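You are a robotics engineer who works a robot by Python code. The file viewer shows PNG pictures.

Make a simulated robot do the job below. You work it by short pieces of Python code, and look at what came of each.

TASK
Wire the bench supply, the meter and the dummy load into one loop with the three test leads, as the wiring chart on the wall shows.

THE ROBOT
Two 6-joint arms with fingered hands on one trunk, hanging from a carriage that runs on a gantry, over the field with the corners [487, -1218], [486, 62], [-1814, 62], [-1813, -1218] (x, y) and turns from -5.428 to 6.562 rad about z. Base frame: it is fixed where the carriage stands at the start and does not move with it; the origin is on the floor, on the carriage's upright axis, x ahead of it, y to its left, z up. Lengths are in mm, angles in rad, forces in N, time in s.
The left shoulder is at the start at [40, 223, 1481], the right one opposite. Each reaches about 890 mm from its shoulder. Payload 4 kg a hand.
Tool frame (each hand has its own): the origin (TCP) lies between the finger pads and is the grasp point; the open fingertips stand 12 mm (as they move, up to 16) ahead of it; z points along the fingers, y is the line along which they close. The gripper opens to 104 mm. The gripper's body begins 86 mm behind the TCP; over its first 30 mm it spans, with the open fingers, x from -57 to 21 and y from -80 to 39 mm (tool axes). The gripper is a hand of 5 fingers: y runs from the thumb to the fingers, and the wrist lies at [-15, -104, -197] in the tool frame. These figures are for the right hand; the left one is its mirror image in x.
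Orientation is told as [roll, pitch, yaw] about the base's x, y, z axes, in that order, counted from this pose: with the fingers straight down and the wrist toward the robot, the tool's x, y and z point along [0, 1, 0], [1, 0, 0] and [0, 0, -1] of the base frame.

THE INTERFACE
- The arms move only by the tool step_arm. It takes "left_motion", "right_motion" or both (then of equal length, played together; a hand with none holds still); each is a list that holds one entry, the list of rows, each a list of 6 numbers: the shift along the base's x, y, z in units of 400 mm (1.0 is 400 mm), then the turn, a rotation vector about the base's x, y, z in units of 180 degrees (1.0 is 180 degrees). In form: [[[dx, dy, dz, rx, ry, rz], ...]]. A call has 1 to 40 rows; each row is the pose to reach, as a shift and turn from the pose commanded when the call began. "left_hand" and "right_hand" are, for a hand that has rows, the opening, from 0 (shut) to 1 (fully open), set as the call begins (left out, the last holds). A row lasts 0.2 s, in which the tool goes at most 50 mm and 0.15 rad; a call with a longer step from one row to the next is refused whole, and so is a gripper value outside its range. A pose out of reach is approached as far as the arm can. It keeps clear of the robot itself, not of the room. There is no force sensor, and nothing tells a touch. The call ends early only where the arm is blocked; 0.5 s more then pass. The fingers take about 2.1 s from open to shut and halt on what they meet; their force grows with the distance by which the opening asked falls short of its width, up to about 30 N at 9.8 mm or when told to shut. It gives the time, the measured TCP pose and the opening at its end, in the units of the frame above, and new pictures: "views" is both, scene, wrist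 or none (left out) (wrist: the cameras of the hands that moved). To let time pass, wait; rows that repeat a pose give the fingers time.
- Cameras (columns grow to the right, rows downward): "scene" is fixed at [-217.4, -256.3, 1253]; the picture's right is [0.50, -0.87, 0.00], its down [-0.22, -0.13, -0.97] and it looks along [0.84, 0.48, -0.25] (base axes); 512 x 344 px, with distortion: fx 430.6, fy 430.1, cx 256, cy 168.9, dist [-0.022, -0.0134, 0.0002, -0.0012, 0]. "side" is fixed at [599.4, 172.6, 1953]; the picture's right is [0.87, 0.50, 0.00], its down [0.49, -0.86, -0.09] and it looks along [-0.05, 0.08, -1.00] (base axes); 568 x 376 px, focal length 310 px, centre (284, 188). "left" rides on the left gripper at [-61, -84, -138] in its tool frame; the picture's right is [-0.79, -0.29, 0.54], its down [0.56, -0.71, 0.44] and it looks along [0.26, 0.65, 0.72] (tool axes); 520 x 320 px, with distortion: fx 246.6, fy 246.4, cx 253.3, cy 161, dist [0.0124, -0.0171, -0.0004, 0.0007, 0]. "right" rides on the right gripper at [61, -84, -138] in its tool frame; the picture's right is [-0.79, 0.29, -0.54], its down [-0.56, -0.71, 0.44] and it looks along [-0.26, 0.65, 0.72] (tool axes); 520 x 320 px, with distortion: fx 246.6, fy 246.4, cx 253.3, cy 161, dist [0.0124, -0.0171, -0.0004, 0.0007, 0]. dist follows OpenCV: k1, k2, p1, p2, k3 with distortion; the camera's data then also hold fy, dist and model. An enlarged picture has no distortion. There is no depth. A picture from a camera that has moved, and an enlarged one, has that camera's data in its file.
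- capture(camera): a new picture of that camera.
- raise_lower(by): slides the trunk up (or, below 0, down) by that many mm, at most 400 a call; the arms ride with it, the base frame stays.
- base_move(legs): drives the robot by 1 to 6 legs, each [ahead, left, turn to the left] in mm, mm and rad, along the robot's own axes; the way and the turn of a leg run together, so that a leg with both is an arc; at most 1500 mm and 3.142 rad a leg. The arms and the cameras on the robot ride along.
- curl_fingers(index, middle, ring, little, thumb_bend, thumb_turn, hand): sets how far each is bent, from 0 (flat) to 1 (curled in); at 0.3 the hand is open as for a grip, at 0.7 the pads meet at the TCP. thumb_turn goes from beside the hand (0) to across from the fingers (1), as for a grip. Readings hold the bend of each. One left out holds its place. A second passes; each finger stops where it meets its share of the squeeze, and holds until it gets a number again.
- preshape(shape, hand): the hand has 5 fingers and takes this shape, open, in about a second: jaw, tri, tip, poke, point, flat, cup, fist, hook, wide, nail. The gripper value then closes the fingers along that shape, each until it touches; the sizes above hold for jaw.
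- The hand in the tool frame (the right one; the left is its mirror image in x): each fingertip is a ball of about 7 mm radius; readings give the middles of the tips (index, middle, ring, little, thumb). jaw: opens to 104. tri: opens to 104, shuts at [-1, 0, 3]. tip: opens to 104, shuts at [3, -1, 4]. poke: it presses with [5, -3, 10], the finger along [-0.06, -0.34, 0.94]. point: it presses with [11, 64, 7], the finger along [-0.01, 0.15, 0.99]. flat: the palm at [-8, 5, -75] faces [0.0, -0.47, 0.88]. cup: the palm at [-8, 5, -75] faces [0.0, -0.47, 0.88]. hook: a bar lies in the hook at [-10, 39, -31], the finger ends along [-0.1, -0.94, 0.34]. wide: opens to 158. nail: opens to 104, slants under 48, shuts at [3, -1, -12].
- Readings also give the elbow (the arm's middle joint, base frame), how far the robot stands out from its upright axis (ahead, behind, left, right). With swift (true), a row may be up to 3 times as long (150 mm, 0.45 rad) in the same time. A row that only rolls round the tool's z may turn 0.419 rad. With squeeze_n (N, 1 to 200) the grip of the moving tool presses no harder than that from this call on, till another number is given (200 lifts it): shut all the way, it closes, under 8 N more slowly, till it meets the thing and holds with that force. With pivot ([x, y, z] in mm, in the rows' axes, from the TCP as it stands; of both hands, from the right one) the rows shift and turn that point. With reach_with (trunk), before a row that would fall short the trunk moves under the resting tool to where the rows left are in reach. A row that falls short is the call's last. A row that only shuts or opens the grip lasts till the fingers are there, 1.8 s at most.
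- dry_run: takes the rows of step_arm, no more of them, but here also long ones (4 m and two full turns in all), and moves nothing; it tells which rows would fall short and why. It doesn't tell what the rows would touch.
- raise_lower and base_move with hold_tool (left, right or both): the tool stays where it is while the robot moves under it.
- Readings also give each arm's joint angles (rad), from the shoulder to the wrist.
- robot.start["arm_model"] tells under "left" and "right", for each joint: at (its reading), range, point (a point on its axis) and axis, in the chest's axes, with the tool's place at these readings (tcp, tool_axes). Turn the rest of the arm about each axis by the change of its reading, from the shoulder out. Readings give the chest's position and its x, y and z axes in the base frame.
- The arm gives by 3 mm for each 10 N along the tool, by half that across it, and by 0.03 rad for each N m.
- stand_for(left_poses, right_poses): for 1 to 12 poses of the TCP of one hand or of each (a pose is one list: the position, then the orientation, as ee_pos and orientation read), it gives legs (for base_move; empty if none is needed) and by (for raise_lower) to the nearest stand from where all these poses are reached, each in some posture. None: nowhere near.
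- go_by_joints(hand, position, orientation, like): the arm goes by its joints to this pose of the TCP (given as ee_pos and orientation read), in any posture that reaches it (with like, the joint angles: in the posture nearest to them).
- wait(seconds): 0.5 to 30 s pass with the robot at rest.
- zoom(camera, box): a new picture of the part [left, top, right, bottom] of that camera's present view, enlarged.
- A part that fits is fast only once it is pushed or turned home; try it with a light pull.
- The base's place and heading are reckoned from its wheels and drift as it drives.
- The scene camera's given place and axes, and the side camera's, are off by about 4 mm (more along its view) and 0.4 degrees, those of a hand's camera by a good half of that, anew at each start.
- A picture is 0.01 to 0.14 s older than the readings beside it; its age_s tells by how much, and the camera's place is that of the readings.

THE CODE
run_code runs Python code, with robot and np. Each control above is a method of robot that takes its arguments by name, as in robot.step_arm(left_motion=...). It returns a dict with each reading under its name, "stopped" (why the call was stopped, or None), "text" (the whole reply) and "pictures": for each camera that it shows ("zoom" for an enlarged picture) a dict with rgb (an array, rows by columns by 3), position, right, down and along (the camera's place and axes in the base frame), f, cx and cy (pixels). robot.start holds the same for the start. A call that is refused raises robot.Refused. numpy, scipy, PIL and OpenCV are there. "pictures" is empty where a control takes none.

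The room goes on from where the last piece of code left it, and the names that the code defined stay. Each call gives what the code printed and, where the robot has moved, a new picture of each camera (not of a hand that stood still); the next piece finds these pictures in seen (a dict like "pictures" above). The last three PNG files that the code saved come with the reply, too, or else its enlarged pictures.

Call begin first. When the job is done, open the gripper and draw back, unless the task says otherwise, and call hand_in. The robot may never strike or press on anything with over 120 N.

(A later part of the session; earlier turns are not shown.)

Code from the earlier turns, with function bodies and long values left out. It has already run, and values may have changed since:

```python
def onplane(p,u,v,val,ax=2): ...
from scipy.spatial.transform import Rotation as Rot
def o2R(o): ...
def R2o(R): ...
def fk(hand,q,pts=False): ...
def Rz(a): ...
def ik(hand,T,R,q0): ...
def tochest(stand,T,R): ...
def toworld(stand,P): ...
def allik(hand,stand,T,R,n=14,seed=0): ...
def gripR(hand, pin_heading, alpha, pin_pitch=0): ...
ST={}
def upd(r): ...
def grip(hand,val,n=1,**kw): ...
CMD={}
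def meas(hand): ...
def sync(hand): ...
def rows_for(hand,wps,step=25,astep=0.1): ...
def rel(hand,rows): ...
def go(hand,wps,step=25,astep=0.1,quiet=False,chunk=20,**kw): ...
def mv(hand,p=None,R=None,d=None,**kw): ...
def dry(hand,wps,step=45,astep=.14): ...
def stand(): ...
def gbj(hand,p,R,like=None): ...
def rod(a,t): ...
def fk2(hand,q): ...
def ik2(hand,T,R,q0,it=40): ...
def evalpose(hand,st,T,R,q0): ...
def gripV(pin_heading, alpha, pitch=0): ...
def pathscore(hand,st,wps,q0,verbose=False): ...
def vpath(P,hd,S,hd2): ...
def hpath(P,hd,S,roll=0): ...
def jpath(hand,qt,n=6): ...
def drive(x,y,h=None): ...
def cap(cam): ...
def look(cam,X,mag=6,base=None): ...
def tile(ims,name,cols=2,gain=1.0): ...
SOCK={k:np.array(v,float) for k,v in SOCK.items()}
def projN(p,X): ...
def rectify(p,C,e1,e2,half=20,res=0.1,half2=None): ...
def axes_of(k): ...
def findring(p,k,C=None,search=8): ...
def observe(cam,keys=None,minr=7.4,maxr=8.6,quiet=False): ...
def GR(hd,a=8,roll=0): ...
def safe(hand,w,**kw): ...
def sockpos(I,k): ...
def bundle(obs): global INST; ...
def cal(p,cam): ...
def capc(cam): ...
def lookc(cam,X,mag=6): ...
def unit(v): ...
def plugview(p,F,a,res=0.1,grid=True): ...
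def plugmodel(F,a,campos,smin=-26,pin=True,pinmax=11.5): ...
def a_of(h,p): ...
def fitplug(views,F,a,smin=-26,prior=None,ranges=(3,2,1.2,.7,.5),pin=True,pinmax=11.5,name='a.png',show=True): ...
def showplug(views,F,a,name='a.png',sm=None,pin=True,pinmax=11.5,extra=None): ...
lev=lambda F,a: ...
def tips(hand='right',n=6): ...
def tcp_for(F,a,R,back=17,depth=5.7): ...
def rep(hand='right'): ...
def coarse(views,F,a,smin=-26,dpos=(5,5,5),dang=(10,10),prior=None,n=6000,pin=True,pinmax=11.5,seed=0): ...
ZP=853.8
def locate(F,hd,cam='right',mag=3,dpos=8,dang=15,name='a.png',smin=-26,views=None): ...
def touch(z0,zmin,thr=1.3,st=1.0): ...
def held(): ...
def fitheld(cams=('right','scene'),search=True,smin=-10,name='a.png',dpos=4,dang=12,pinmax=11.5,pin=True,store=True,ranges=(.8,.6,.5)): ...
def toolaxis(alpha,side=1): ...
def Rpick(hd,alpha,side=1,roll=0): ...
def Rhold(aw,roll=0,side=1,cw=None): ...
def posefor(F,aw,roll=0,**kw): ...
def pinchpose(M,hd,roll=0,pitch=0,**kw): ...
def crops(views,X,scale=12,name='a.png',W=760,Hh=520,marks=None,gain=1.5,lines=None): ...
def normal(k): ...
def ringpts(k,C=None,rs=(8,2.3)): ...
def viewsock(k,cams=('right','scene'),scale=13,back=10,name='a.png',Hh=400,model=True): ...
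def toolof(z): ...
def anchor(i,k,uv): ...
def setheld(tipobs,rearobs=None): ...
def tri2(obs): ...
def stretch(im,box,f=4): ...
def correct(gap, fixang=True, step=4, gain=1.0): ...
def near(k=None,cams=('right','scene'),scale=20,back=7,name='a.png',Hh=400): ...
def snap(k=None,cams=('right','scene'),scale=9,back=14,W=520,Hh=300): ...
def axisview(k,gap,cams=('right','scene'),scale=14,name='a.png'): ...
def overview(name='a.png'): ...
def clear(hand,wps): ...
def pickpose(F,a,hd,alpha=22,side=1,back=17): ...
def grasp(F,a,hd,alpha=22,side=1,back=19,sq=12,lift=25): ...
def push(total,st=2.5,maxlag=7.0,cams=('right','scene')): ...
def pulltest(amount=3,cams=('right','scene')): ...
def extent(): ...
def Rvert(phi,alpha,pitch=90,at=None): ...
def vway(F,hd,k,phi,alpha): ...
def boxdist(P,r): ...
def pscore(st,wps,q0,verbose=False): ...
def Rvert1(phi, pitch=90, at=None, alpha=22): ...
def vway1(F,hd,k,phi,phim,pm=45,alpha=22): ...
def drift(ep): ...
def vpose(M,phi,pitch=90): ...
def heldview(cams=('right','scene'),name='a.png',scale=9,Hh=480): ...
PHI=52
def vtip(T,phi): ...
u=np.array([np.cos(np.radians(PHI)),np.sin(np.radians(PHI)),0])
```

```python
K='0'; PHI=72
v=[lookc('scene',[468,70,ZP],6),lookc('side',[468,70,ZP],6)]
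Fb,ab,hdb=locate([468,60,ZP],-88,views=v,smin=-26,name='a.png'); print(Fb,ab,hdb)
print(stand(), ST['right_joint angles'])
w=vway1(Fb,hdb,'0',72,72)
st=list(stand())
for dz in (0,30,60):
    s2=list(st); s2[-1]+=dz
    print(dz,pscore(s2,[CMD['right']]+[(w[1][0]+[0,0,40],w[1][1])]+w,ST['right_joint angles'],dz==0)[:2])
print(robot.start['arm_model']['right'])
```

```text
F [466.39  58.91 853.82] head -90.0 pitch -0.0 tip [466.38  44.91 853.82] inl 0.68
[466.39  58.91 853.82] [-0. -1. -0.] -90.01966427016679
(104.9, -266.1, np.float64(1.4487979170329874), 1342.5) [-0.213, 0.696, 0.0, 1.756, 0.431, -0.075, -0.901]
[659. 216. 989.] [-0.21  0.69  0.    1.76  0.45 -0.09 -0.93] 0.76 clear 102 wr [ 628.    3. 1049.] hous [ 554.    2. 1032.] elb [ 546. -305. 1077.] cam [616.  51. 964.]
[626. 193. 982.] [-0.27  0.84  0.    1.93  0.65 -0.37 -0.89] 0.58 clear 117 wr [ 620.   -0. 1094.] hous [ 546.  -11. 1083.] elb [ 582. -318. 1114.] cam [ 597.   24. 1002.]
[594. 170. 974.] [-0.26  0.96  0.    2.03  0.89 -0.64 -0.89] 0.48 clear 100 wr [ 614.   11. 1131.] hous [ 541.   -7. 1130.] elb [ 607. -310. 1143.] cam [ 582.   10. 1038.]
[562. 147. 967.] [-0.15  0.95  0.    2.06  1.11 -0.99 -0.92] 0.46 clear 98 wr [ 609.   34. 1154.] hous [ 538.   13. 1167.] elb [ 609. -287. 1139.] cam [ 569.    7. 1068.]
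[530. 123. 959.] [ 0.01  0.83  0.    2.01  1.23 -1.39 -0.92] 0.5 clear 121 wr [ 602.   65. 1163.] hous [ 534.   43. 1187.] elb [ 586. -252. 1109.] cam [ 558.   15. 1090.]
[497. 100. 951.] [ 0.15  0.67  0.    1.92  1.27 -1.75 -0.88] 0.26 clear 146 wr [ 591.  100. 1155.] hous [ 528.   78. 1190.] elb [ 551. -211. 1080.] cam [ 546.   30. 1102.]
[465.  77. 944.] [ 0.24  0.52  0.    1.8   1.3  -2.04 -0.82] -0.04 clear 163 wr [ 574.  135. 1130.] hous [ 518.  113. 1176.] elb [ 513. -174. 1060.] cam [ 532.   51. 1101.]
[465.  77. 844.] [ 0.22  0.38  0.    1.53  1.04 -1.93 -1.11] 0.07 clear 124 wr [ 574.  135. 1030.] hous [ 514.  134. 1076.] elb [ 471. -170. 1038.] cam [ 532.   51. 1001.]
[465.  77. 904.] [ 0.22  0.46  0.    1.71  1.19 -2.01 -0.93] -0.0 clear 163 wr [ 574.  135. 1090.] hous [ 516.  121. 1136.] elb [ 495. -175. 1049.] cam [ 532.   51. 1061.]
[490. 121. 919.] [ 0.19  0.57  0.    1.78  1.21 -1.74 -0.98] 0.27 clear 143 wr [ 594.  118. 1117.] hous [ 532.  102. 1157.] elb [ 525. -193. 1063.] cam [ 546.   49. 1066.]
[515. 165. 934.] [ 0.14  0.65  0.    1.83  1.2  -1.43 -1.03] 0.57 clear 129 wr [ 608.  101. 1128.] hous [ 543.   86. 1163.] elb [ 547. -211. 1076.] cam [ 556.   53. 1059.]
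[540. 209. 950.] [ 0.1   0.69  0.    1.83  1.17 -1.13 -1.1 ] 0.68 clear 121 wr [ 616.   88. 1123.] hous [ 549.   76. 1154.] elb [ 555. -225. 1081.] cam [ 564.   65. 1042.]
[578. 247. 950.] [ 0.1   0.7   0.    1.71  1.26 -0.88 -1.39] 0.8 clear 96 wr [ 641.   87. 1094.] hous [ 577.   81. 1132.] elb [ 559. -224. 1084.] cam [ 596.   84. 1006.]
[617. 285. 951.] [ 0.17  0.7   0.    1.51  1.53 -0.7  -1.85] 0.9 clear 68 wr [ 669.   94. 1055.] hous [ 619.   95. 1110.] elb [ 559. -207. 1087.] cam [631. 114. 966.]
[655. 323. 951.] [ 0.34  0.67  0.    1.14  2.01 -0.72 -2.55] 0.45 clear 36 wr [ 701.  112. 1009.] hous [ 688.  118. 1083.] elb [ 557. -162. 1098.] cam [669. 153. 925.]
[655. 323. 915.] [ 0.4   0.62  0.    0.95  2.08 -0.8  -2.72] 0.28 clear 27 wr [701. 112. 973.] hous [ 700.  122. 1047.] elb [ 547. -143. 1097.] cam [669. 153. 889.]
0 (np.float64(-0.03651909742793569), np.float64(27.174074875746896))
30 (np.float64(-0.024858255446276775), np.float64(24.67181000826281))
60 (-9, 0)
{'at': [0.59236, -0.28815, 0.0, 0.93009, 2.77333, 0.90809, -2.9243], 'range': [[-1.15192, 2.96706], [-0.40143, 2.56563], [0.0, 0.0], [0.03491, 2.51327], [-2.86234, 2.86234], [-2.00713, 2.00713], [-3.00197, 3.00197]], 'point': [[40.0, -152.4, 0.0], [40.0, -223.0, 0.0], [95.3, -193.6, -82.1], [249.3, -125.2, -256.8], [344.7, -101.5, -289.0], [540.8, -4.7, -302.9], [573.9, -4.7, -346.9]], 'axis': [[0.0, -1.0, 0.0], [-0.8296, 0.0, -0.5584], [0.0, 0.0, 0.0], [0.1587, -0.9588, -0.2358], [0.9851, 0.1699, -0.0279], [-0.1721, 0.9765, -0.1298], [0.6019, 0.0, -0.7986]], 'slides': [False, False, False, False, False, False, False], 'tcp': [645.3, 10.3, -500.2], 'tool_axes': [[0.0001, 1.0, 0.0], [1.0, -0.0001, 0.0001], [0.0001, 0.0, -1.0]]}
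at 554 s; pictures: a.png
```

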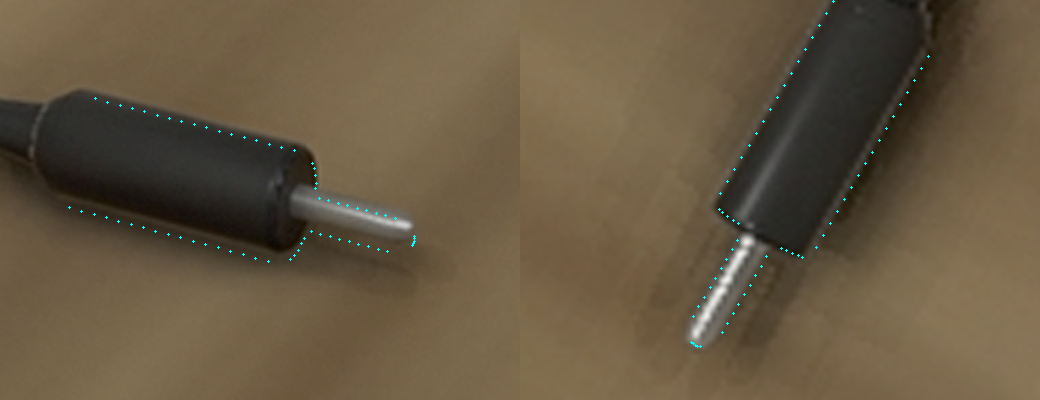

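```python
st=list(stand())
for dz in (0,40,80,120,160):
    s2=list(st); s2[-1]+=dz
    r=pscore(s2,[CMD['right'],(w[1][0]+[0,0,20],w[1][1]),w[0],w[1],w[2]],ST['right_joint angles'],dz==120); print(dz,r[:2],r[2][-1] if len(r[2]) else None)
print(ST['left_ee_pos'] if 'left_ee_pos' in ST else list(ST.keys()))
```

```text
0 (np.float64(-0.021399825258463068), np.float64(101.54350609329651)) [ 0.1   0.69  0.    1.83  1.17 -1.13 -1.1 ]
40 (np.float64(-0.027702158748630634), np.float64(101.54350609329651)) [ 0.09  0.62  0.    1.74  1.15 -1.1  -1.2 ]
80 (np.float64(-0.029017641087298013), np.float64(101.54350609329651)) [ 0.09  0.56  0.    1.64  1.14 -1.06 -1.31]
[659. 216. 989.] [-0.07  0.71  0.    1.36  2.63 -0.25 -3.1 ] -0.1 clear 82 wr [ 628.    3. 1049.] hous [ 655.   12. 1118.] elb [ 554. -269. 1199.] cam [616.  51. 964.]
[626. 193. 978.] [-0.17  0.61  0.    1.64  1.09 -0.33 -1.59] 0.81 clear 117 wr [ 620.   -0. 1091.] hous [ 554.    9. 1126.] elb [ 524. -295. 1179.] cam [597.  24. 998.]
[594. 170. 967.] [-0.16  0.62  0.    1.73  0.99 -0.64 -1.37] 0.79 clear 123 wr [ 614.   11. 1124.] hous [ 544.   14. 1151.] elb [ 529. -293. 1182.] cam [ 582.   10. 1031.]
[562. 147. 957.] [-0.1   0.61  0.    1.75  1.01 -0.98 -1.28] 0.77 clear 128 wr [ 609.   34. 1144.] hous [ 540.   34. 1173.] elb [ 527. -275. 1179.] cam [ 569.    7. 1058.]
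[530. 123. 946.] [ 0.01  0.55  0.    1.7   1.03 -1.32 -1.24] 0.69 clear 135 wr [ 602.   65. 1149.] hous [ 535.   65. 1183.] elb [ 512. -243. 1169.] cam [ 558.   15. 1077.]
[497. 100. 935.] [ 0.12  0.45  0.    1.58  1.01 -1.62 -1.22] 0.38 clear 146 wr [ 591.  100. 1138.] hous [ 527.  103. 1178.] elb [ 487. -204. 1158.] cam [ 546.   30. 1085.]
[465.  77. 924.] [ 0.24  0.34  0.    1.39  0.96 -1.87 -1.22] 0.14 clear 163 wr [ 574.  135. 1110.] hous [ 514.  143. 1154.] elb [ 458. -162. 1155.] cam [ 532.   51. 1081.]
[465.  77. 844.] [ 0.34  0.27  0.    0.99  0.83 -1.68 -1.46] 0.33 clear 115 wr [ 574.  135. 1030.] hous [ 516.  160. 1070.] elb [ 439. -126. 1160.] cam [ 532.   51. 1001.]
[465.  77. 904.] [ 0.26  0.32  0.    1.31  0.92 -1.83 -1.28] 0.18 clear 163 wr [ 574.  135. 1090.] hous [ 514.  147. 1134.] elb [ 452. -156. 1154.] cam [ 532.   51. 1061.]
[490. 121. 919.] [ 0.2   0.41  0.    1.44  1.02 -1.59 -1.29] 0.41 clear 143 wr [ 594.  118. 1117.] hous [ 533.  125. 1161.] elb [ 478. -179. 1159.] cam [ 546.   49. 1066.]
[515. 165. 934.] [ 0.14  0.47  0.    1.51  1.08 -1.32 -1.33] 0.67 clear 129 wr [ 608.  101. 1128.] hous [ 546.  106. 1171.] elb [ 496. -199. 1164.] cam [ 556.   53. 1059.]
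[540. 209. 950.] [ 0.11  0.51  0.    1.51  1.15 -1.03 -1.43] 0.71 clear 121 wr [ 616.   88. 1123.] hous [ 556.   95. 1167.] elb [ 505. -211. 1167.] cam [ 564.   65. 1042.]
120 (np.float64(-0.10076311466398202), np.float64(81.88764002912762)) [ 0.11  0.51  0.    1.51  1.15 -1.03 -1.43]
160 (np.float64(-1.3932290205753652), np.float64(71.24062326172373)) [-0.12  0.57  0.    1.51  1.34 -0.32  4.4 ]
[-249.8, 190.6, 1091.2]
at 554 s; pictures: none, as the robot has not moved
```

```python
pa,Ra=CMD['right']; Rg=w[0][1]
rv=Rot.from_matrix(Rg@Ra.T).as_rotvec(); Rmid=Rot.from_rotvec(rv*.55).as_matrix()@Ra
wp=[(np.array([550,135,960.]),Rmid)]
clear('right',wp); safe('right',wp,step=25,astep=.1); 
upd(robot.raise_lower(by=120)); sync(); rep(); print(stand())
wp=[(w[0][0]+[0,0,75],Rg)]
clear('right',wp); safe('right',wp,step=25,astep=.1)
grip('right',0.23)
mv('right',w[0][0]+[0,0,18],Rg,step=12,quiet=True); upd(robot.wait(seconds=.6)); rep(); print(ST['right_joint angles'],stand())
Fb2,ab2,hdb2=locate(Fb,hdb,cam='right',mag=4,smin=-14,dpos=5,dang=8); print(Fb2,hdb2)
```

```text
wall 95 margin 0.45 q [-0.13  0.93  0.    2.06  1.15 -1.09 -0.92] wrist [ 605.   38. 1154.] hous [ 535.   16. 1170.] elbow [ 604. -283. 1133.] cam [ 564.    4. 1072.]
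right at [548.8 133.3 961.2] err [-1.2 -1.7  1.2] aerr [2. 1. 1.] q [-0.14, 0.937, 0.0, 2.065, 1.159, -1.068, -0.915] w 22.5
Traceback (most recent call last):
  File "code123", line 5, in <module>
    upd(robot.raise_lower(by=120)); sync(); rep(); print(stand())
                                    ~~~~^^
TypeError: sync() missing 1 required positional argument: 'hand'
at 558 s; pictures: scene, right, left, side
```

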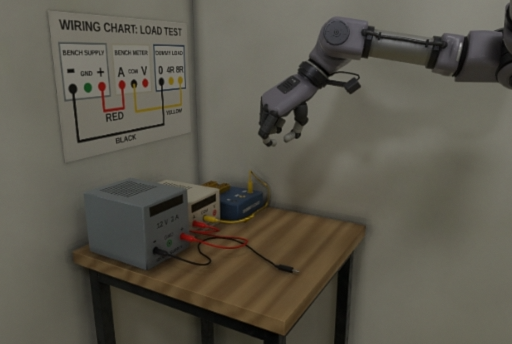

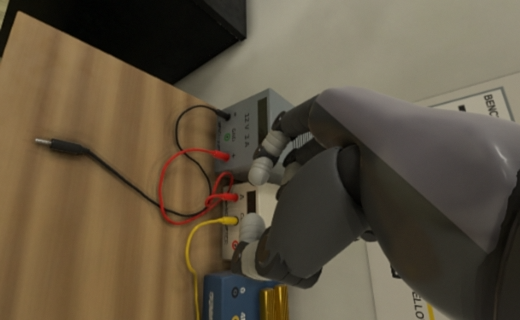

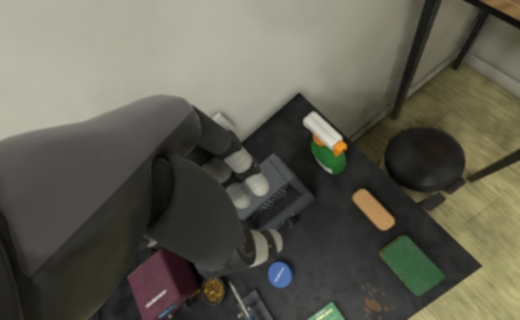

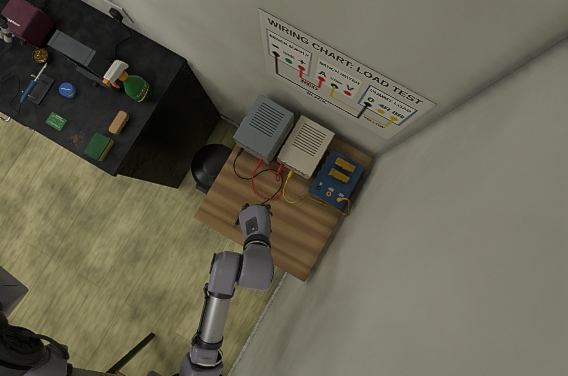

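```python
sync('right'); sync('left'); rep(); print(stand())
wp=[(np.array([545,130,975.]),Rmid),(w[0][0]+[0,0,75],Rg)]
clear('right',wp); safe('right',wp,step=25,astep=.1)
grip('right',0.23)
mv('right',w[0][0]+[0,0,18],Rg,step=12,quiet=True); upd(robot.wait(seconds=.6)); rep(); print(ST['right_joint angles'],stand())
Fb2,ab2,hdb2=locate(Fb,hdb,cam='right',mag=4,smin=-14,dpos=5,dang=8); print(Fb2,hdb2)
```

```text
cmd [ 550.   134.5 1078.4] err [0. 0. 0.] a [0. 0. 0.] w 22.5 I [  7.4  17.8 -11.6] M [ -9.7  -3.6 -46.9] T [  0.1 -18.5 -12.2]
(105.0, -264.5, np.float64(1.4487979170329874), 1459.0)
wall 134 margin 0.14 q [ 0.23  0.34  0.    1.39  0.96 -1.86 -1.22] wrist [ 574.  135. 1105.] hous [ 514.  143. 1149.] elbow [ 458. -162. 1151.] cam [ 532.   51. 1076.]
right at [463.2  75.5 919.4] err [-1.67 -1.4   0.61] aerr [0. 1. 2.] q [0.234, 0.34, 0.0, 1.393, 0.96, -1.862, -1.22] w 22.5
cmd [464.87  76.9  861.79] err [-1.57 -0.6   1.41] a [-4. -3. -3.] w 23.7 I [  7.9  18.  -11.7] M [ -9.7  -3.6 -46.9] T [ -0.3 -20.2 -13.5]
[0.295, 0.284, 0.0, 1.133, 0.859, -1.74, -1.384] (105.0, -264.5, np.float64(1.4487979170329874), 1459.0)
F [464.02  60.8  853.8 ] head -90.6 pitch -0.0 tip [463.88  46.8  853.8 ] inl 0.92
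[464.02  60.8  853.8 ] -90.5704760703499
at 564 s; pictures: scene, right, side, a.png
```

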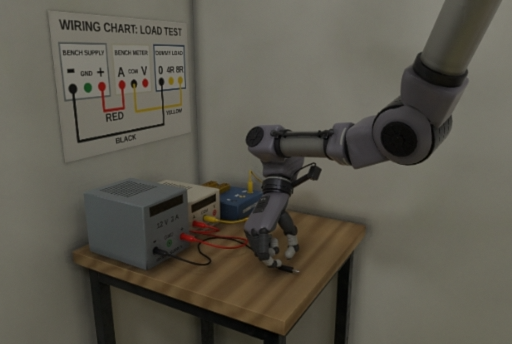

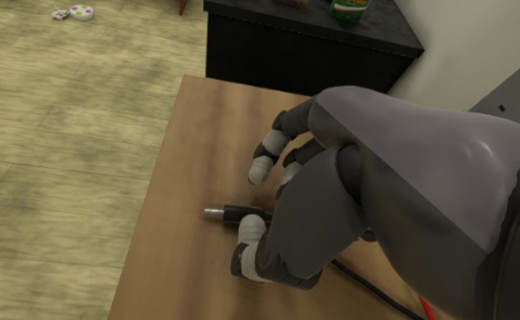

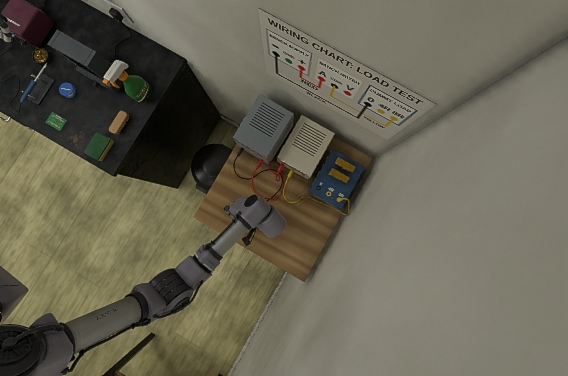

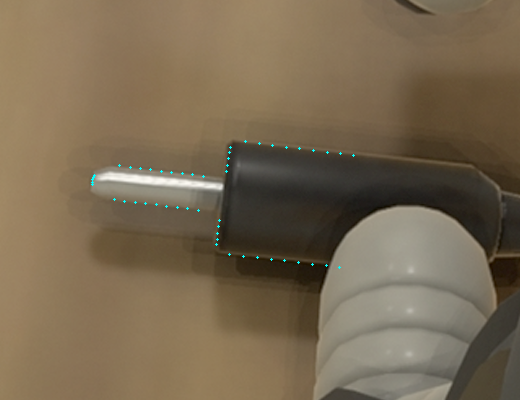

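```python
grasp(Fb2+[0.5,0,0],ab2,hdb2,back=19,sq=14)
heldview(scale=10)
```

```text
cmd [463.17  78.8  846.76] err [-0.97  0.5   1.54] a [-5. -2. -1.] w 23.7 I [  7.9  18.  -11.7] M [ -9.7  -3.6 -46.9] T [ -0.3 -20.2 -13.5]
cmd [463.17  78.8  845.76] err [-1.27 -1.4   1.84] a [-5. -4. -1.] w 23.7 I [  7.9  18.  -11.7] M [ -9.7  -3.6 -46.9] T [ -0.3 -20.2 -13.5]
cmd [463.17  78.8  845.76] err [-1.37 -1.5   1.94] a [-5. -4. -1.] w 5.6 I [  7.3   8.5 -12.2] M [ -9.7  -3.9 -53.1] T [  0.  -13.1 -12.9]
cmd [463.17  78.8  845.76] err [-1.37 -1.5   1.84] a [-5. -4. -1.] w 4.8 I [  7.6   7.1 -11. ] M [ -9.6  -2.6 -58.6] T [  0.  -13.1 -12.9]
cmd [463.17  78.8  870.76] err [-1.97 -0.8  -0.26] a [-5. -4. -1.] w 4.8 I [  7.6   7.1 -11. ] M [ -9.6  -2.6 -58.6] T [  0.  -13.1 -12.9]
at 575 s; pictures: scene, right, side, a.png
```

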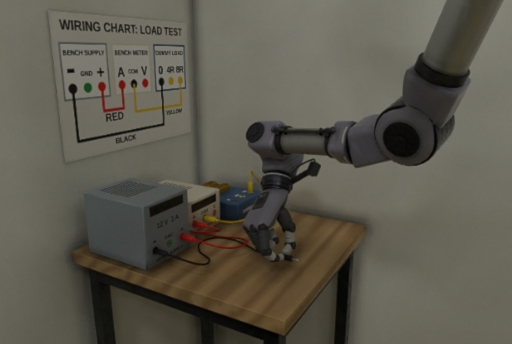

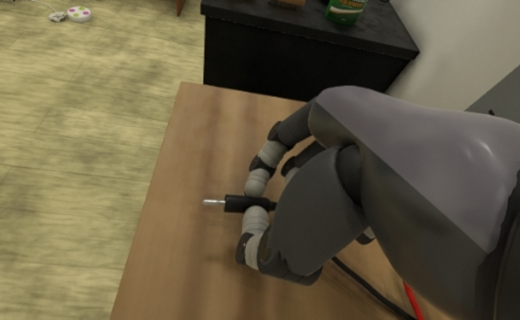

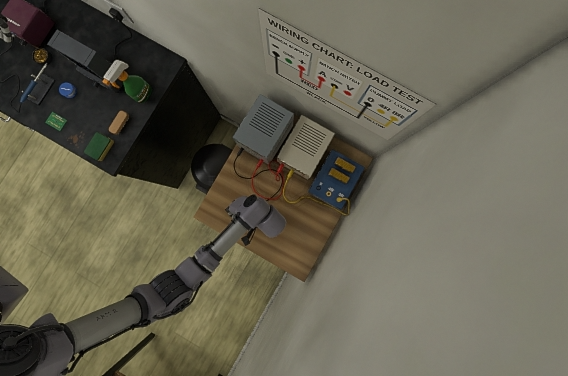

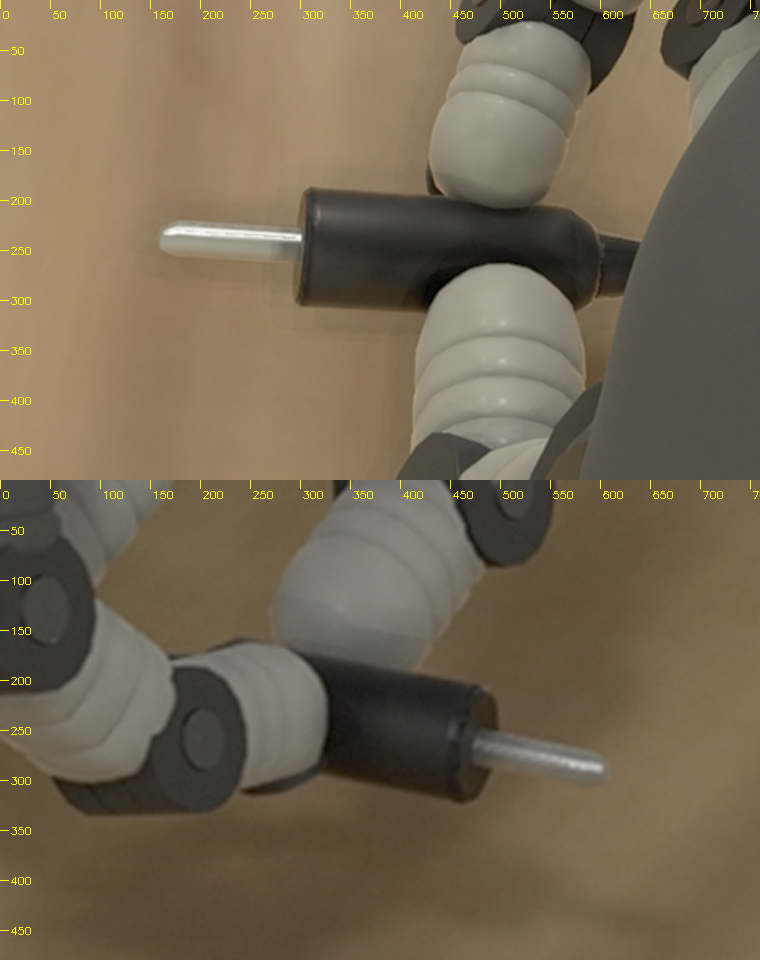

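```python
setheld([(159,239),(607,291)],[(600,266),(195,219)])
wp=[vpose([520,75,895],88,12),vpose([575,70,905],80,30),vpose([620,75,915],74,45)]
print(pscore(stand(),[CMD['right']]+wp,ST['right_joint angles'],True)[:2])
clear('right',wp)
```

```text
rear [461.99  91.71 878.96] [0.53, 2.13] len 44.7
tip [464.88  47.1  880.19] [0.42, 1.67] head -86.3 pitch 1.6 [18.37 -8.64 -1.13] [ 0.87 -0.34  0.34]
gap -17.11 lateral [-186.98 -262.81    0.  ]
[463.  79. 871.] [ 0.28  0.29  0.    1.17  0.88 -1.76 -1.36] 0.25 clear 135 wr [ 573.  135. 1057.] hous [ 513.  154. 1099.] elb [ 444. -144. 1151.] cam [ 530.   52. 1028.]
[518.  76. 887.] [ 0.12  0.5   0.    1.37  1.15 -1.54 -1.37] 0.47 clear 106 wr [ 631.   78. 1080.] hous [ 574.   93. 1126.] elb [ 503. -206. 1163.] cam [ 580.    8. 1033.]
[574.  74. 898.] [-0.1   0.72  0.    1.48  1.48 -1.1  -1.52] 0.9 clear 61 wr [ 676.    0. 1083.] hous [ 623.   19. 1133.] elb [ 558. -276. 1199.] cam [ 618.  -44. 1016.]
[620.  81. 909.] [-0.22  0.85  0.    1.46  1.8  -0.78 -1.81] 0.93 clear 37 wr [ 700.  -47. 1074.] hous [ 660.  -21. 1131.] elb [ 585. -304. 1230.] cam [644. -67. 995.]
(np.float64(0.25163051203097253), np.float64(36.54316155493893))
wall 37 margin 0.34 q [-0.22  0.85  0.    1.46  1.8  -0.78 -1.81] wrist [ 700.  -47. 1074.] hous [ 660.  -21. 1131.] elbow [ 585. -304. 1230.] cam [644. -67. 995.]
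at 575 s; pictures: none, as the robot has not moved
```

```python
wp=[vpose([520,75,895],88,12),vpose([572,72,905],80,30),vpose([610,80,915],74,45)]
safe('right',wp,step=12,astep=.07); upd(robot.wait(seconds=1)); rep(); overview()
```

```text
right at [608.5  84.6 910.5] err [-1.29 -1.04  1.4 ] aerr [-2.  2. -4.] q [-0.225, 0.824, 0.0, 1.497, 1.738, -0.771, -1.758] w 5.0
cmd [609.79  85.64 909.1 ] err [-1.19 -0.94  1.5 ] a [-3.  0. -2.] w 5.0 I [  7.2   7.8 -11.9] M [-10.1  -1.7 -58. ] T [  1.  -12.8 -12.5]
at 579 s; pictures: scene, right, side, a.png
```

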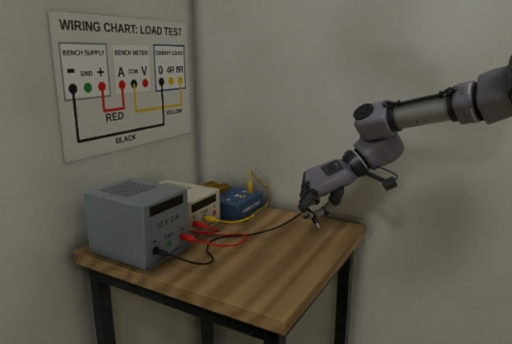

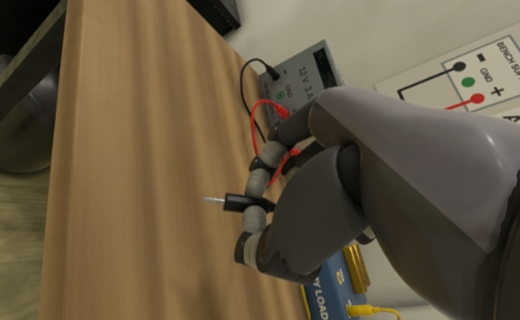

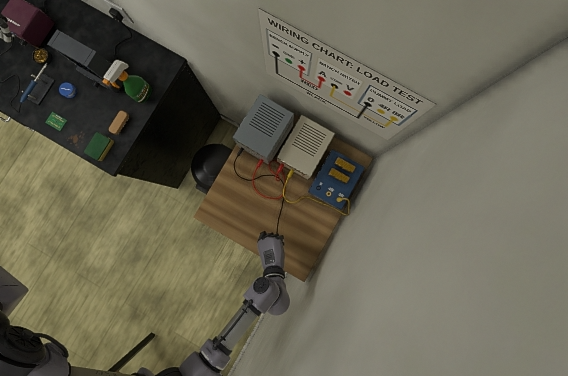

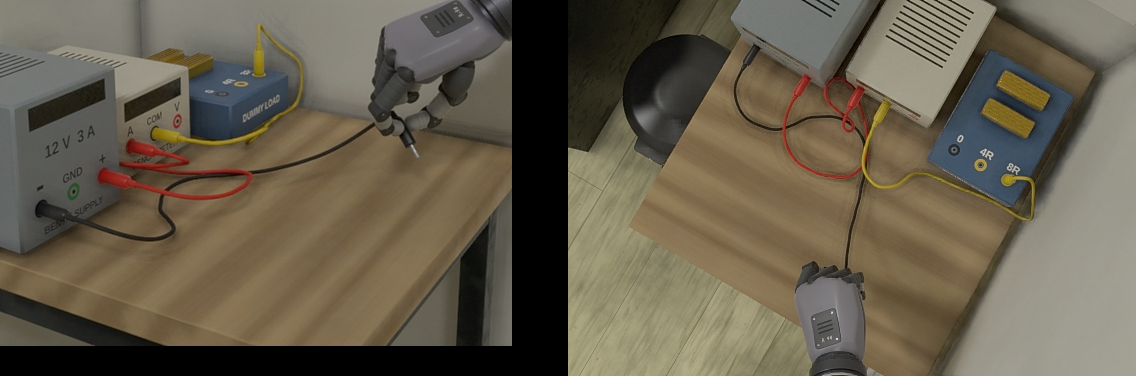

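```python
wp=[vpose([590,30,912],76,45),vpose([565,-25,910],80,45)]
print(pscore(stand(),[CMD['right']]+wp,ST['right_joint angles'],True)[:2])
clear('right',wp)
safe('right',wp,step=10,astep=.07); upd(robot.wait(seconds=1)); rep(); overview()
```

```text
[610.  86. 909.] [-0.22  0.83  0.    1.49  1.75 -0.78 -1.77] 0.93 clear 47 wr [ 690.  -42. 1074.] hous [ 648.  -18. 1131.] elb [ 580. -305. 1225.] cam [634. -62. 995.]
[590.  36. 906.] [-0.42  0.91  0.    1.61  1.89 -0.66 -1.86] 0.74 clear 62 wr [ 675.  -89. 1071.] hous [ 636.  -62. 1129.] elb [ 595. -342. 1255.] cam [ 619. -111.  992.]
[564. -19. 904.] [-0.61  1.01  0.    1.7   2.1  -0.58 -2.06] 0.55 clear 79 wr [ 658. -138. 1069.] hous [ 628. -104. 1128.] elb [ 610. -367. 1291.] cam [ 604. -164.  990.]
(np.float64(0.4763618870571359), np.float64(46.54361251716978))
wall 62 margin 0.55 q [-0.61  1.01  0.    1.7   2.1  -0.58 -2.06] wrist [ 658. -138. 1069.] hous [ 628. -104. 1128.] elbow [ 610. -367. 1291.] cam [ 604. -164.  990.]
right at [563.3 -21.1 905. ] err [-0.9  -1.69  0.9 ] aerr [-4. -0. -4.] q [-0.609, 1.005, 0.0, 1.71, 2.086, -0.569, -2.039] w 5.0
cmd [564.2  -19.41 904.1 ] err [-0.7  -1.19  1.  ] a [-4. -0. -4.] w 5.0 I [  7.2   7.8 -11.9] M [-10.1  -1.7 -58. ] T [  0.3 -13.  -12.9]
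at 583 s; pictures: scene, right, side, a.png
```

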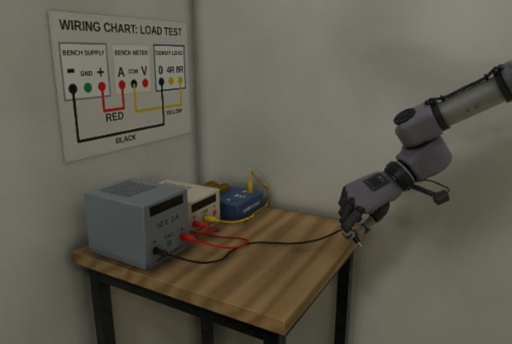

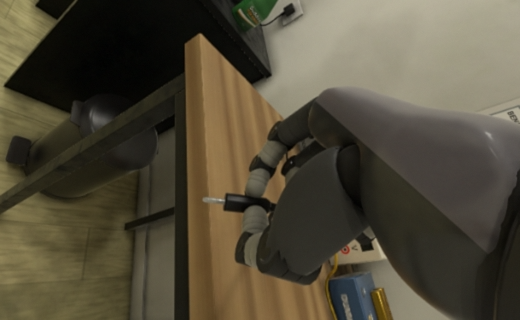

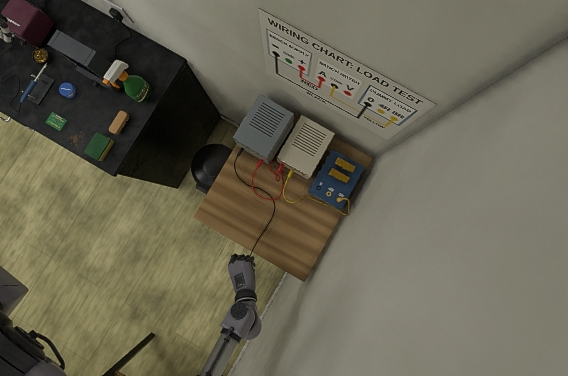

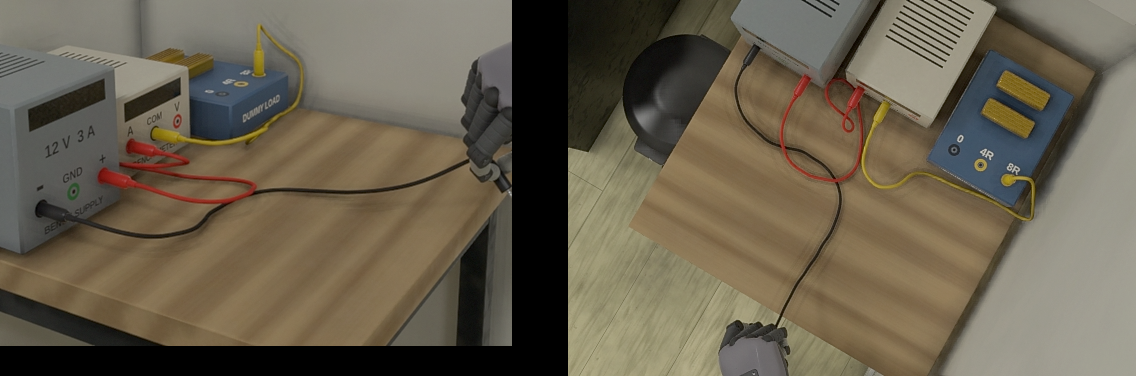

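```python
S0=SOCK['0']
mid=[vpose([590,60,935],76,50),vpose([605,130,955],74,55)]
print(pscore(stand(),[CMD['right']]+mid,ST['right_joint angles'],True)[:2])
rest=[vpose([625,220,968],72,72),vpose([642,285,966],72,90),vtip(S0+[0,0,22],72),vtip(S0+[0,0,-17],72)]
st=list(stand())
for z in (1320,1335,1350):
    s2=list(st); s2[-1]=z
    print(z,pscore(s2,[mid[-1]]+rest,[-0.1,.8,0,1.8,1.4,-.7,-1.4],z==1335)[:2])
```

```text
[564. -19. 904.] [-0.61  1.01  0.    1.7   2.1  -0.58 -2.06] 0.55 clear 79 wr [ 658. -138. 1069.] hous [ 628. -104. 1128.] elb [ 610. -367. 1291.] cam [ 604. -164.  990.]
[590.  66. 930.] [-0.39  0.93  0.    1.64  1.92 -0.62 -1.89] 0.76 clear 66 wr [ 671.  -73. 1085.] hous [ 633.  -49. 1145.] elb [ 599. -335. 1257.] cam [ 618.  -87. 1004.]
[605. 137. 950.] [-0.19  0.83  0.    1.56  1.78 -0.68 -1.83] 0.96 clear 59 wr [ 678.  -18. 1095.] hous [ 636.    0. 1155.] elb [ 581. -296. 1225.] cam [ 626.  -23. 1012.]
(np.float64(0.4766445479729895), np.float64(58.826415180429876))
1320 (np.float64(0.18767954399454898), np.float64(16.41301192126457))
[605. 137. 950.] [-0.43  1.35  0.    1.88  2.13 -0.34 -1.68] 0.64 clear 43 wr [ 678.  -18. 1095.] hous [ 629.   -7. 1150.] elb [ 664. -296. 1255.] cam [ 626.  -23. 1012.]
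[626. 228. 965.] [-0.08  0.95  0.    1.7   1.81 -0.5  -1.8 ] 0.82 clear 55 wr [ 682.   36. 1066.] hous [ 634.   37. 1124.] elb [ 611. -271. 1133.] cam [637.  56. 981.]
[643. 293. 966.] [ 0.18  0.77  0.    1.32  2.21 -0.63 -2.55] 0.45 clear 45 wr [ 692.   80. 1011.] hous [ 684.   82. 1085.] elb [ 577. -208. 1096.] cam [656. 124. 931.]
[653. 318. 952.] [ 0.31  0.69  0.    1.14  2.15 -0.73 -2.6 ] 0.4 clear 35 wr [702. 104. 997.] hous [ 698.  108. 1072.] elb [ 563. -170. 1093.] cam [665. 149. 917.]
[653. 318. 913.] [ 0.38  0.64  0.    0.93  2.21 -0.82 -2.77] 0.23 clear 16 wr [702. 104. 958.] hous [ 710.  113. 1032.] elb [ 551. -147. 1090.] cam [665. 149. 878.]
1335 (np.float64(0.2277984883255857), np.float64(16.41301192126457))
1350 (np.float64(0.15470679995585268), np.float64(16.41301192126457))
at 583 s; pictures: none, as the robot has not moved
```

```python
mid=[vpose([590,60,935],76,50),vpose([605,150,955],74,55)]
safe('right',mid,step=12,astep=.07); rep()
r=robot.raise_lower(by=1335-stand()[3],hold_tool='right'); upd(r); print(r['stopped']); sync('right'); sync('left'); rep(); print(stand(),ST['right_joint angles'],ST['left_ee_pos'])
overview()
```

```text
right at [604.3 156.3 952.1] err [-0.75 -0.25  1.98] aerr [-7.  2.  3.] q [-0.106, 0.775, 0.0, 1.511, 1.691, -0.733, -1.794] w 5.0
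cmd [605.05 156.55 950.12] err [-0.75 -0.25  1.98] a [-7.  2.  3.] w 5.0 I [  7.2   7.8 -11.9] M [-10.1  -1.7 -58. ] T [  0.3 -13.  -12.9]
None
cmd [603.6 156.4 951. ] err [0. 0. 0.] a [0. 0. 0.] w 5.0 I [  7.2   7.8 -11.9] M [-10.1  -1.7 -58. ] T [  0.3 -13.  -12.9]
(103.8, -265.3, np.float64(1.4487979170329874), 1338.5) [-0.286, 1.164, 0.0, 1.854, 1.778, -0.503, -1.449] [-250.9, 189.5, 1087.2]
at 589 s; pictures: scene, right, left, side, a.png
```

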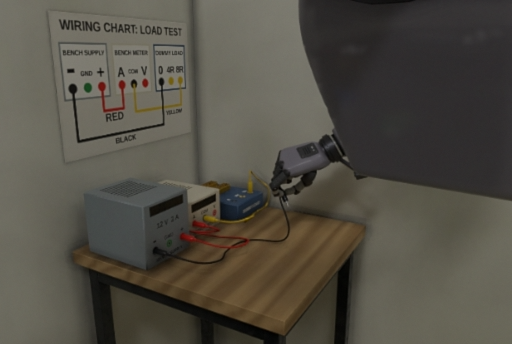

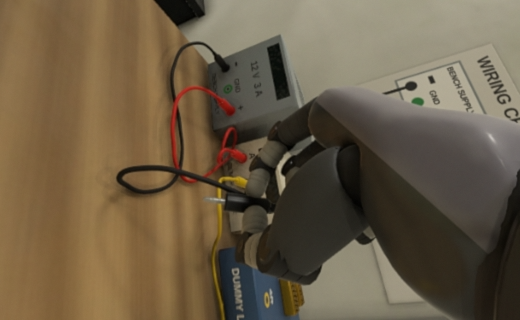

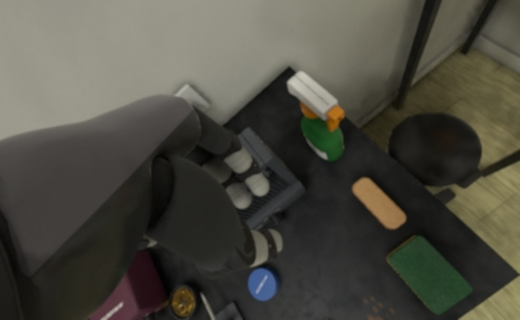

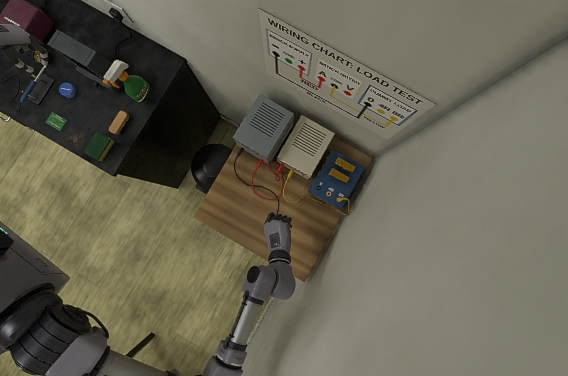

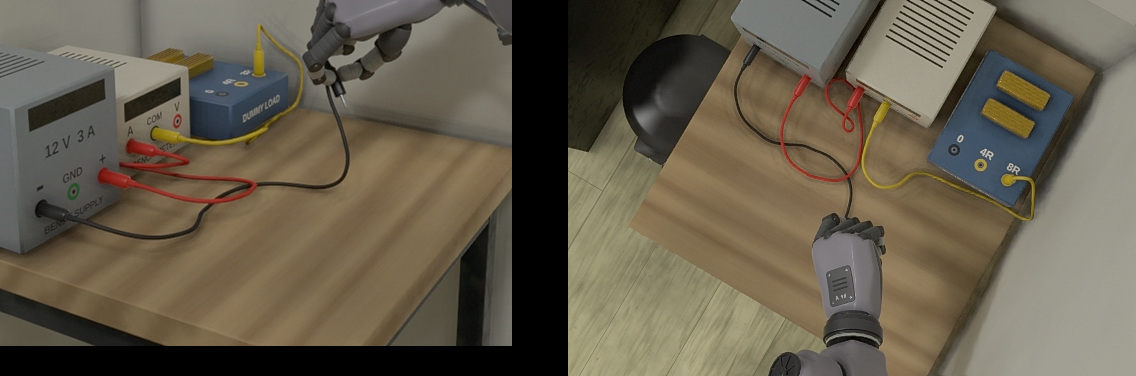

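```python
wp=[vpose([622,215,968],72,72),vpose([640,272,968],72,90)]
clear('right',wp); safe('right',wp,step=10,astep=.05); upd(robot.wait(seconds=1.2)); rep()
overview('b.png'); heldview(scale=8)
```

```text
wall 47 margin 0.43 q [ 0.13  0.79  0.    1.36  2.27 -0.61 -2.58] wrist [ 690.   67. 1013.] hous [ 684.   70. 1088.] elbow [ 581. -222. 1103.] cam [654. 111. 933.]
right at [639.3 280.3 969.1] err [-1.49  0.18  1.48] aerr [3. 3. 1.] q [0.127, 0.796, 0.0, 1.368, 2.267, -0.604, -2.571] w 5.0
cmd [640.79 280.12 967.62] err [-1.29 -0.12  1.38] a [3. 2. 1.] w 5.0 I [  7.2   7.8 -11.9] M [-10.1  -1.7 -58. ] T [  0.3 -13.  -12.9]
at 594 s; pictures: scene, right, side, b.png, a.png
```

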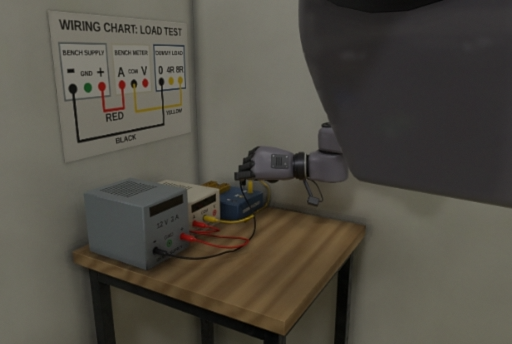

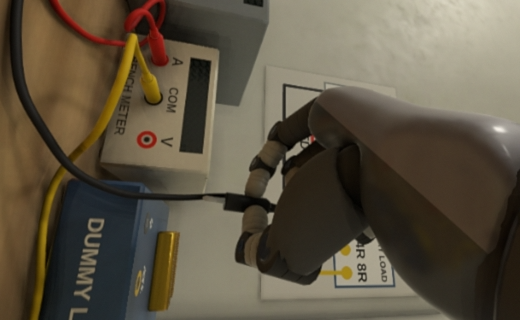

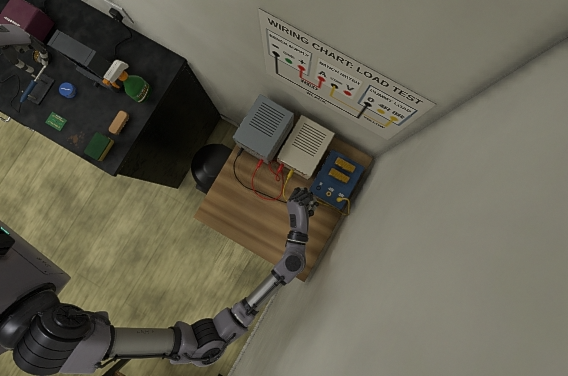

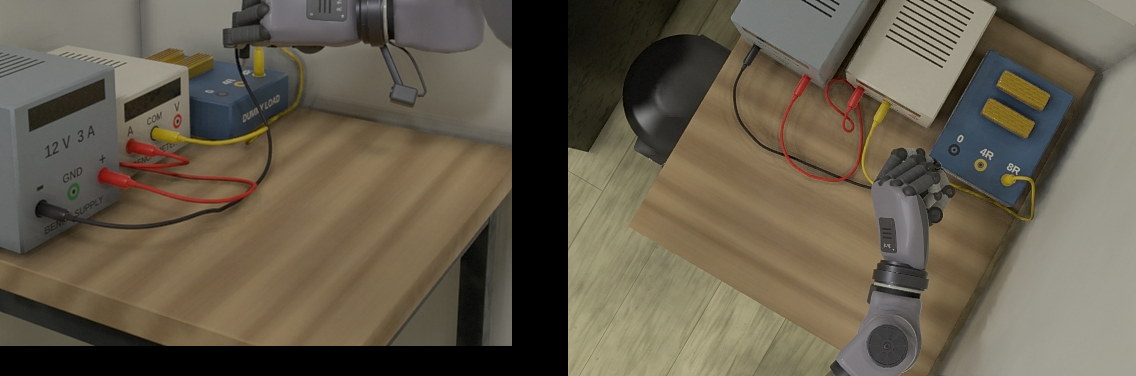

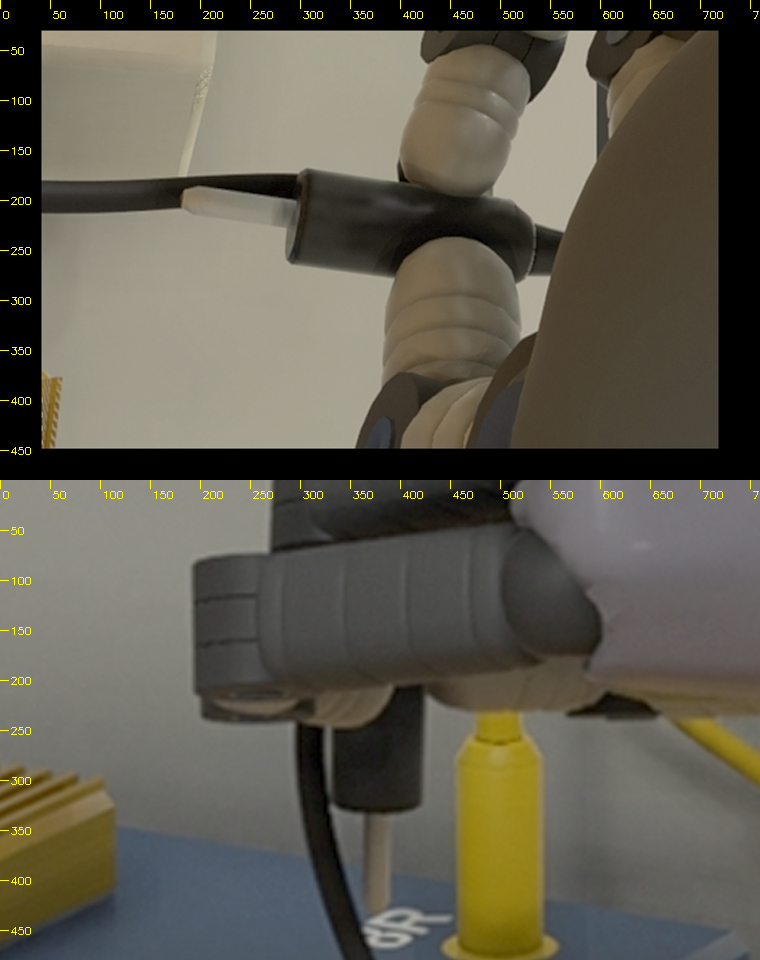

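```python
setheld([(181,197),(376,435)],[(534,251),(381,100)])
wp=[vtip(S0+[0,0,32],72)]
clear('right',wp); safe('right',wp,step=6,astep=.03); upd(robot.wait(seconds=1.2)); rep()
near(scale=7,back=20,Hh=520); overview('b.png')
```

```text
rear [638.87 271.04 978.82] [0.34, 1.35] len 44.4
tip [635.17 270.66 934.59] [0.09, 0.34] head -174.2 pitch -85.2 [19.09 -7.45 -2.31] [ 0.91 -0.27  0.31]
gap 37.29 lateral [-16.69 -39.24   0.  ]
wall 39 margin 0.4 q [ 0.29  0.7   0.    1.2   2.09 -0.69 -2.61] wrist [ 698.  105. 1009.] hous [ 688.  108. 1083.] elbow [ 564. -176. 1093.] cam [668. 150. 927.]
right at [651.8 317.8 960.9] err [-0.96 -0.81 -1.08] aerr [ 4.  8. -0.] q [0.297, 0.7, 0.0, 1.192, 2.107, -0.696, -2.616] w 5.1
cmd [652.76 318.61 961.98] err [-0.96 -0.61 -0.98] a [ 4.  8. -0.] w 5.1 I [  7.2   7.8 -11.9] M [-10.1  -1.7 -58. ] T [  0.3 -13.  -12.9]
model centre [233.31 239.45]
model centre [382.1  392.72]
at 597 s; pictures: scene, right, side, a.png, b.png
```

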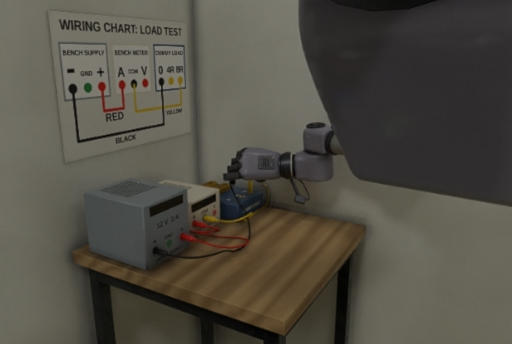

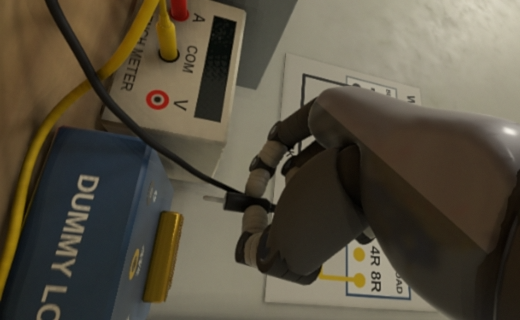

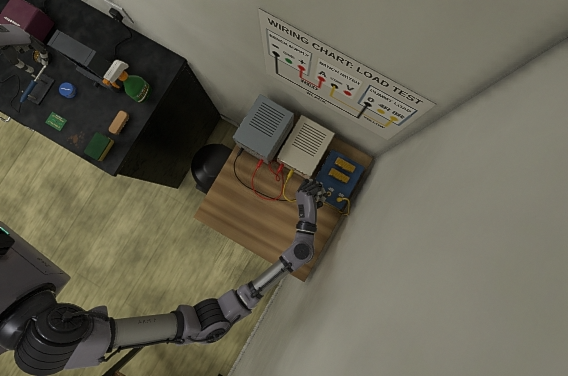

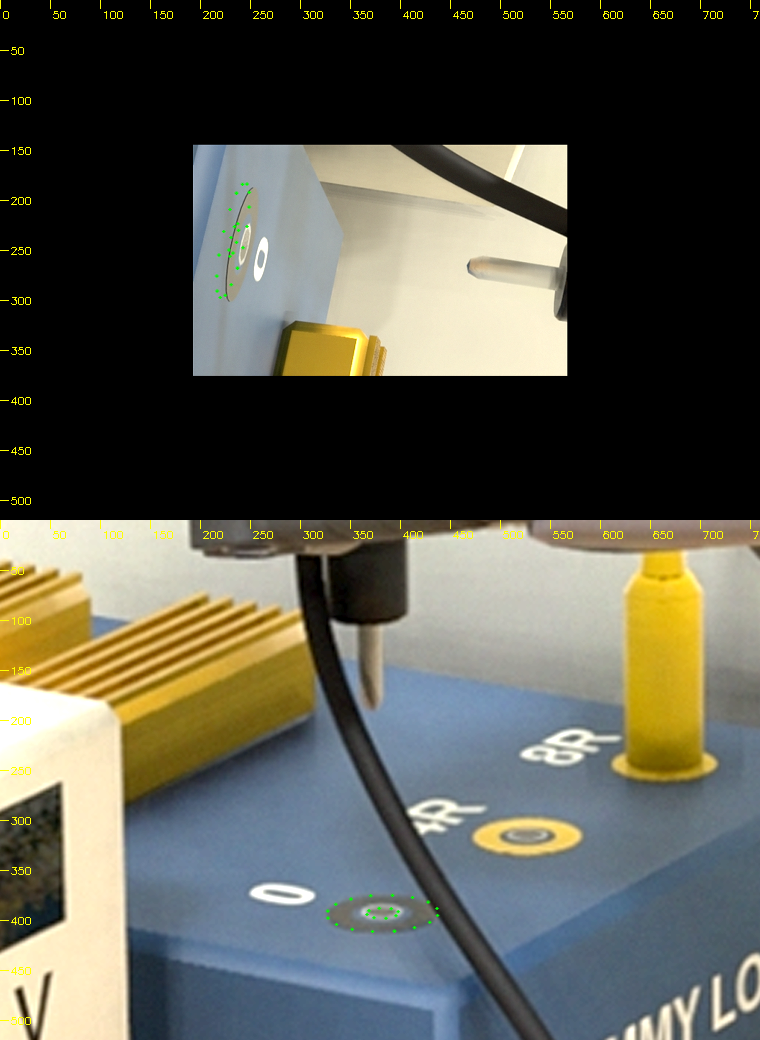

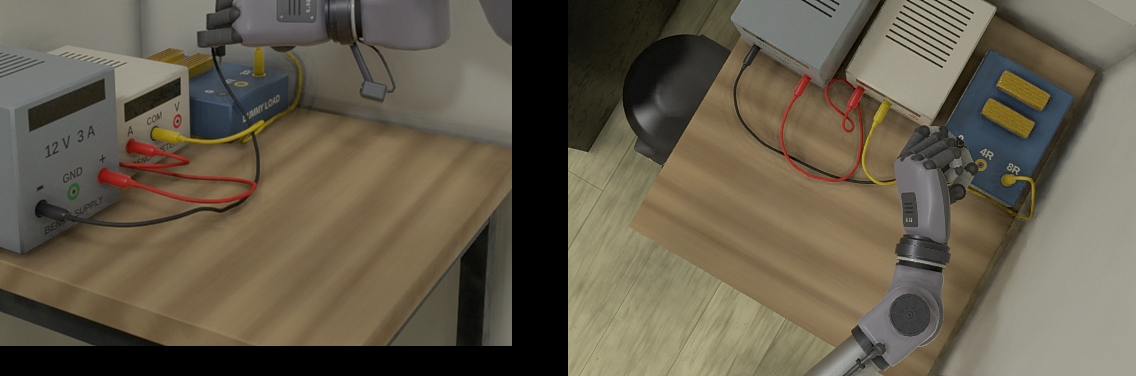

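```python
mv('right',d=np.array([0.5,-0.7,-19]),quiet=True,step=4); upd(robot.wait(seconds=1.0)); rep()
near(scale=12,back=14,Hh=520); overview('b.png')
```

```text
cmd [653.26 317.91 942.98] err [0.34 0.09 1.62] a [ 8. -2.  1.] w 5.1 I [  7.2   7.8 -11.9] M [-10.1  -1.7 -58. ] T [  0.3 -13.  -12.9]
model centre [208.13 234.06]
model centre [382.52 419.26]
at 599 s; pictures: scene, right, side, a.png, b.png
```

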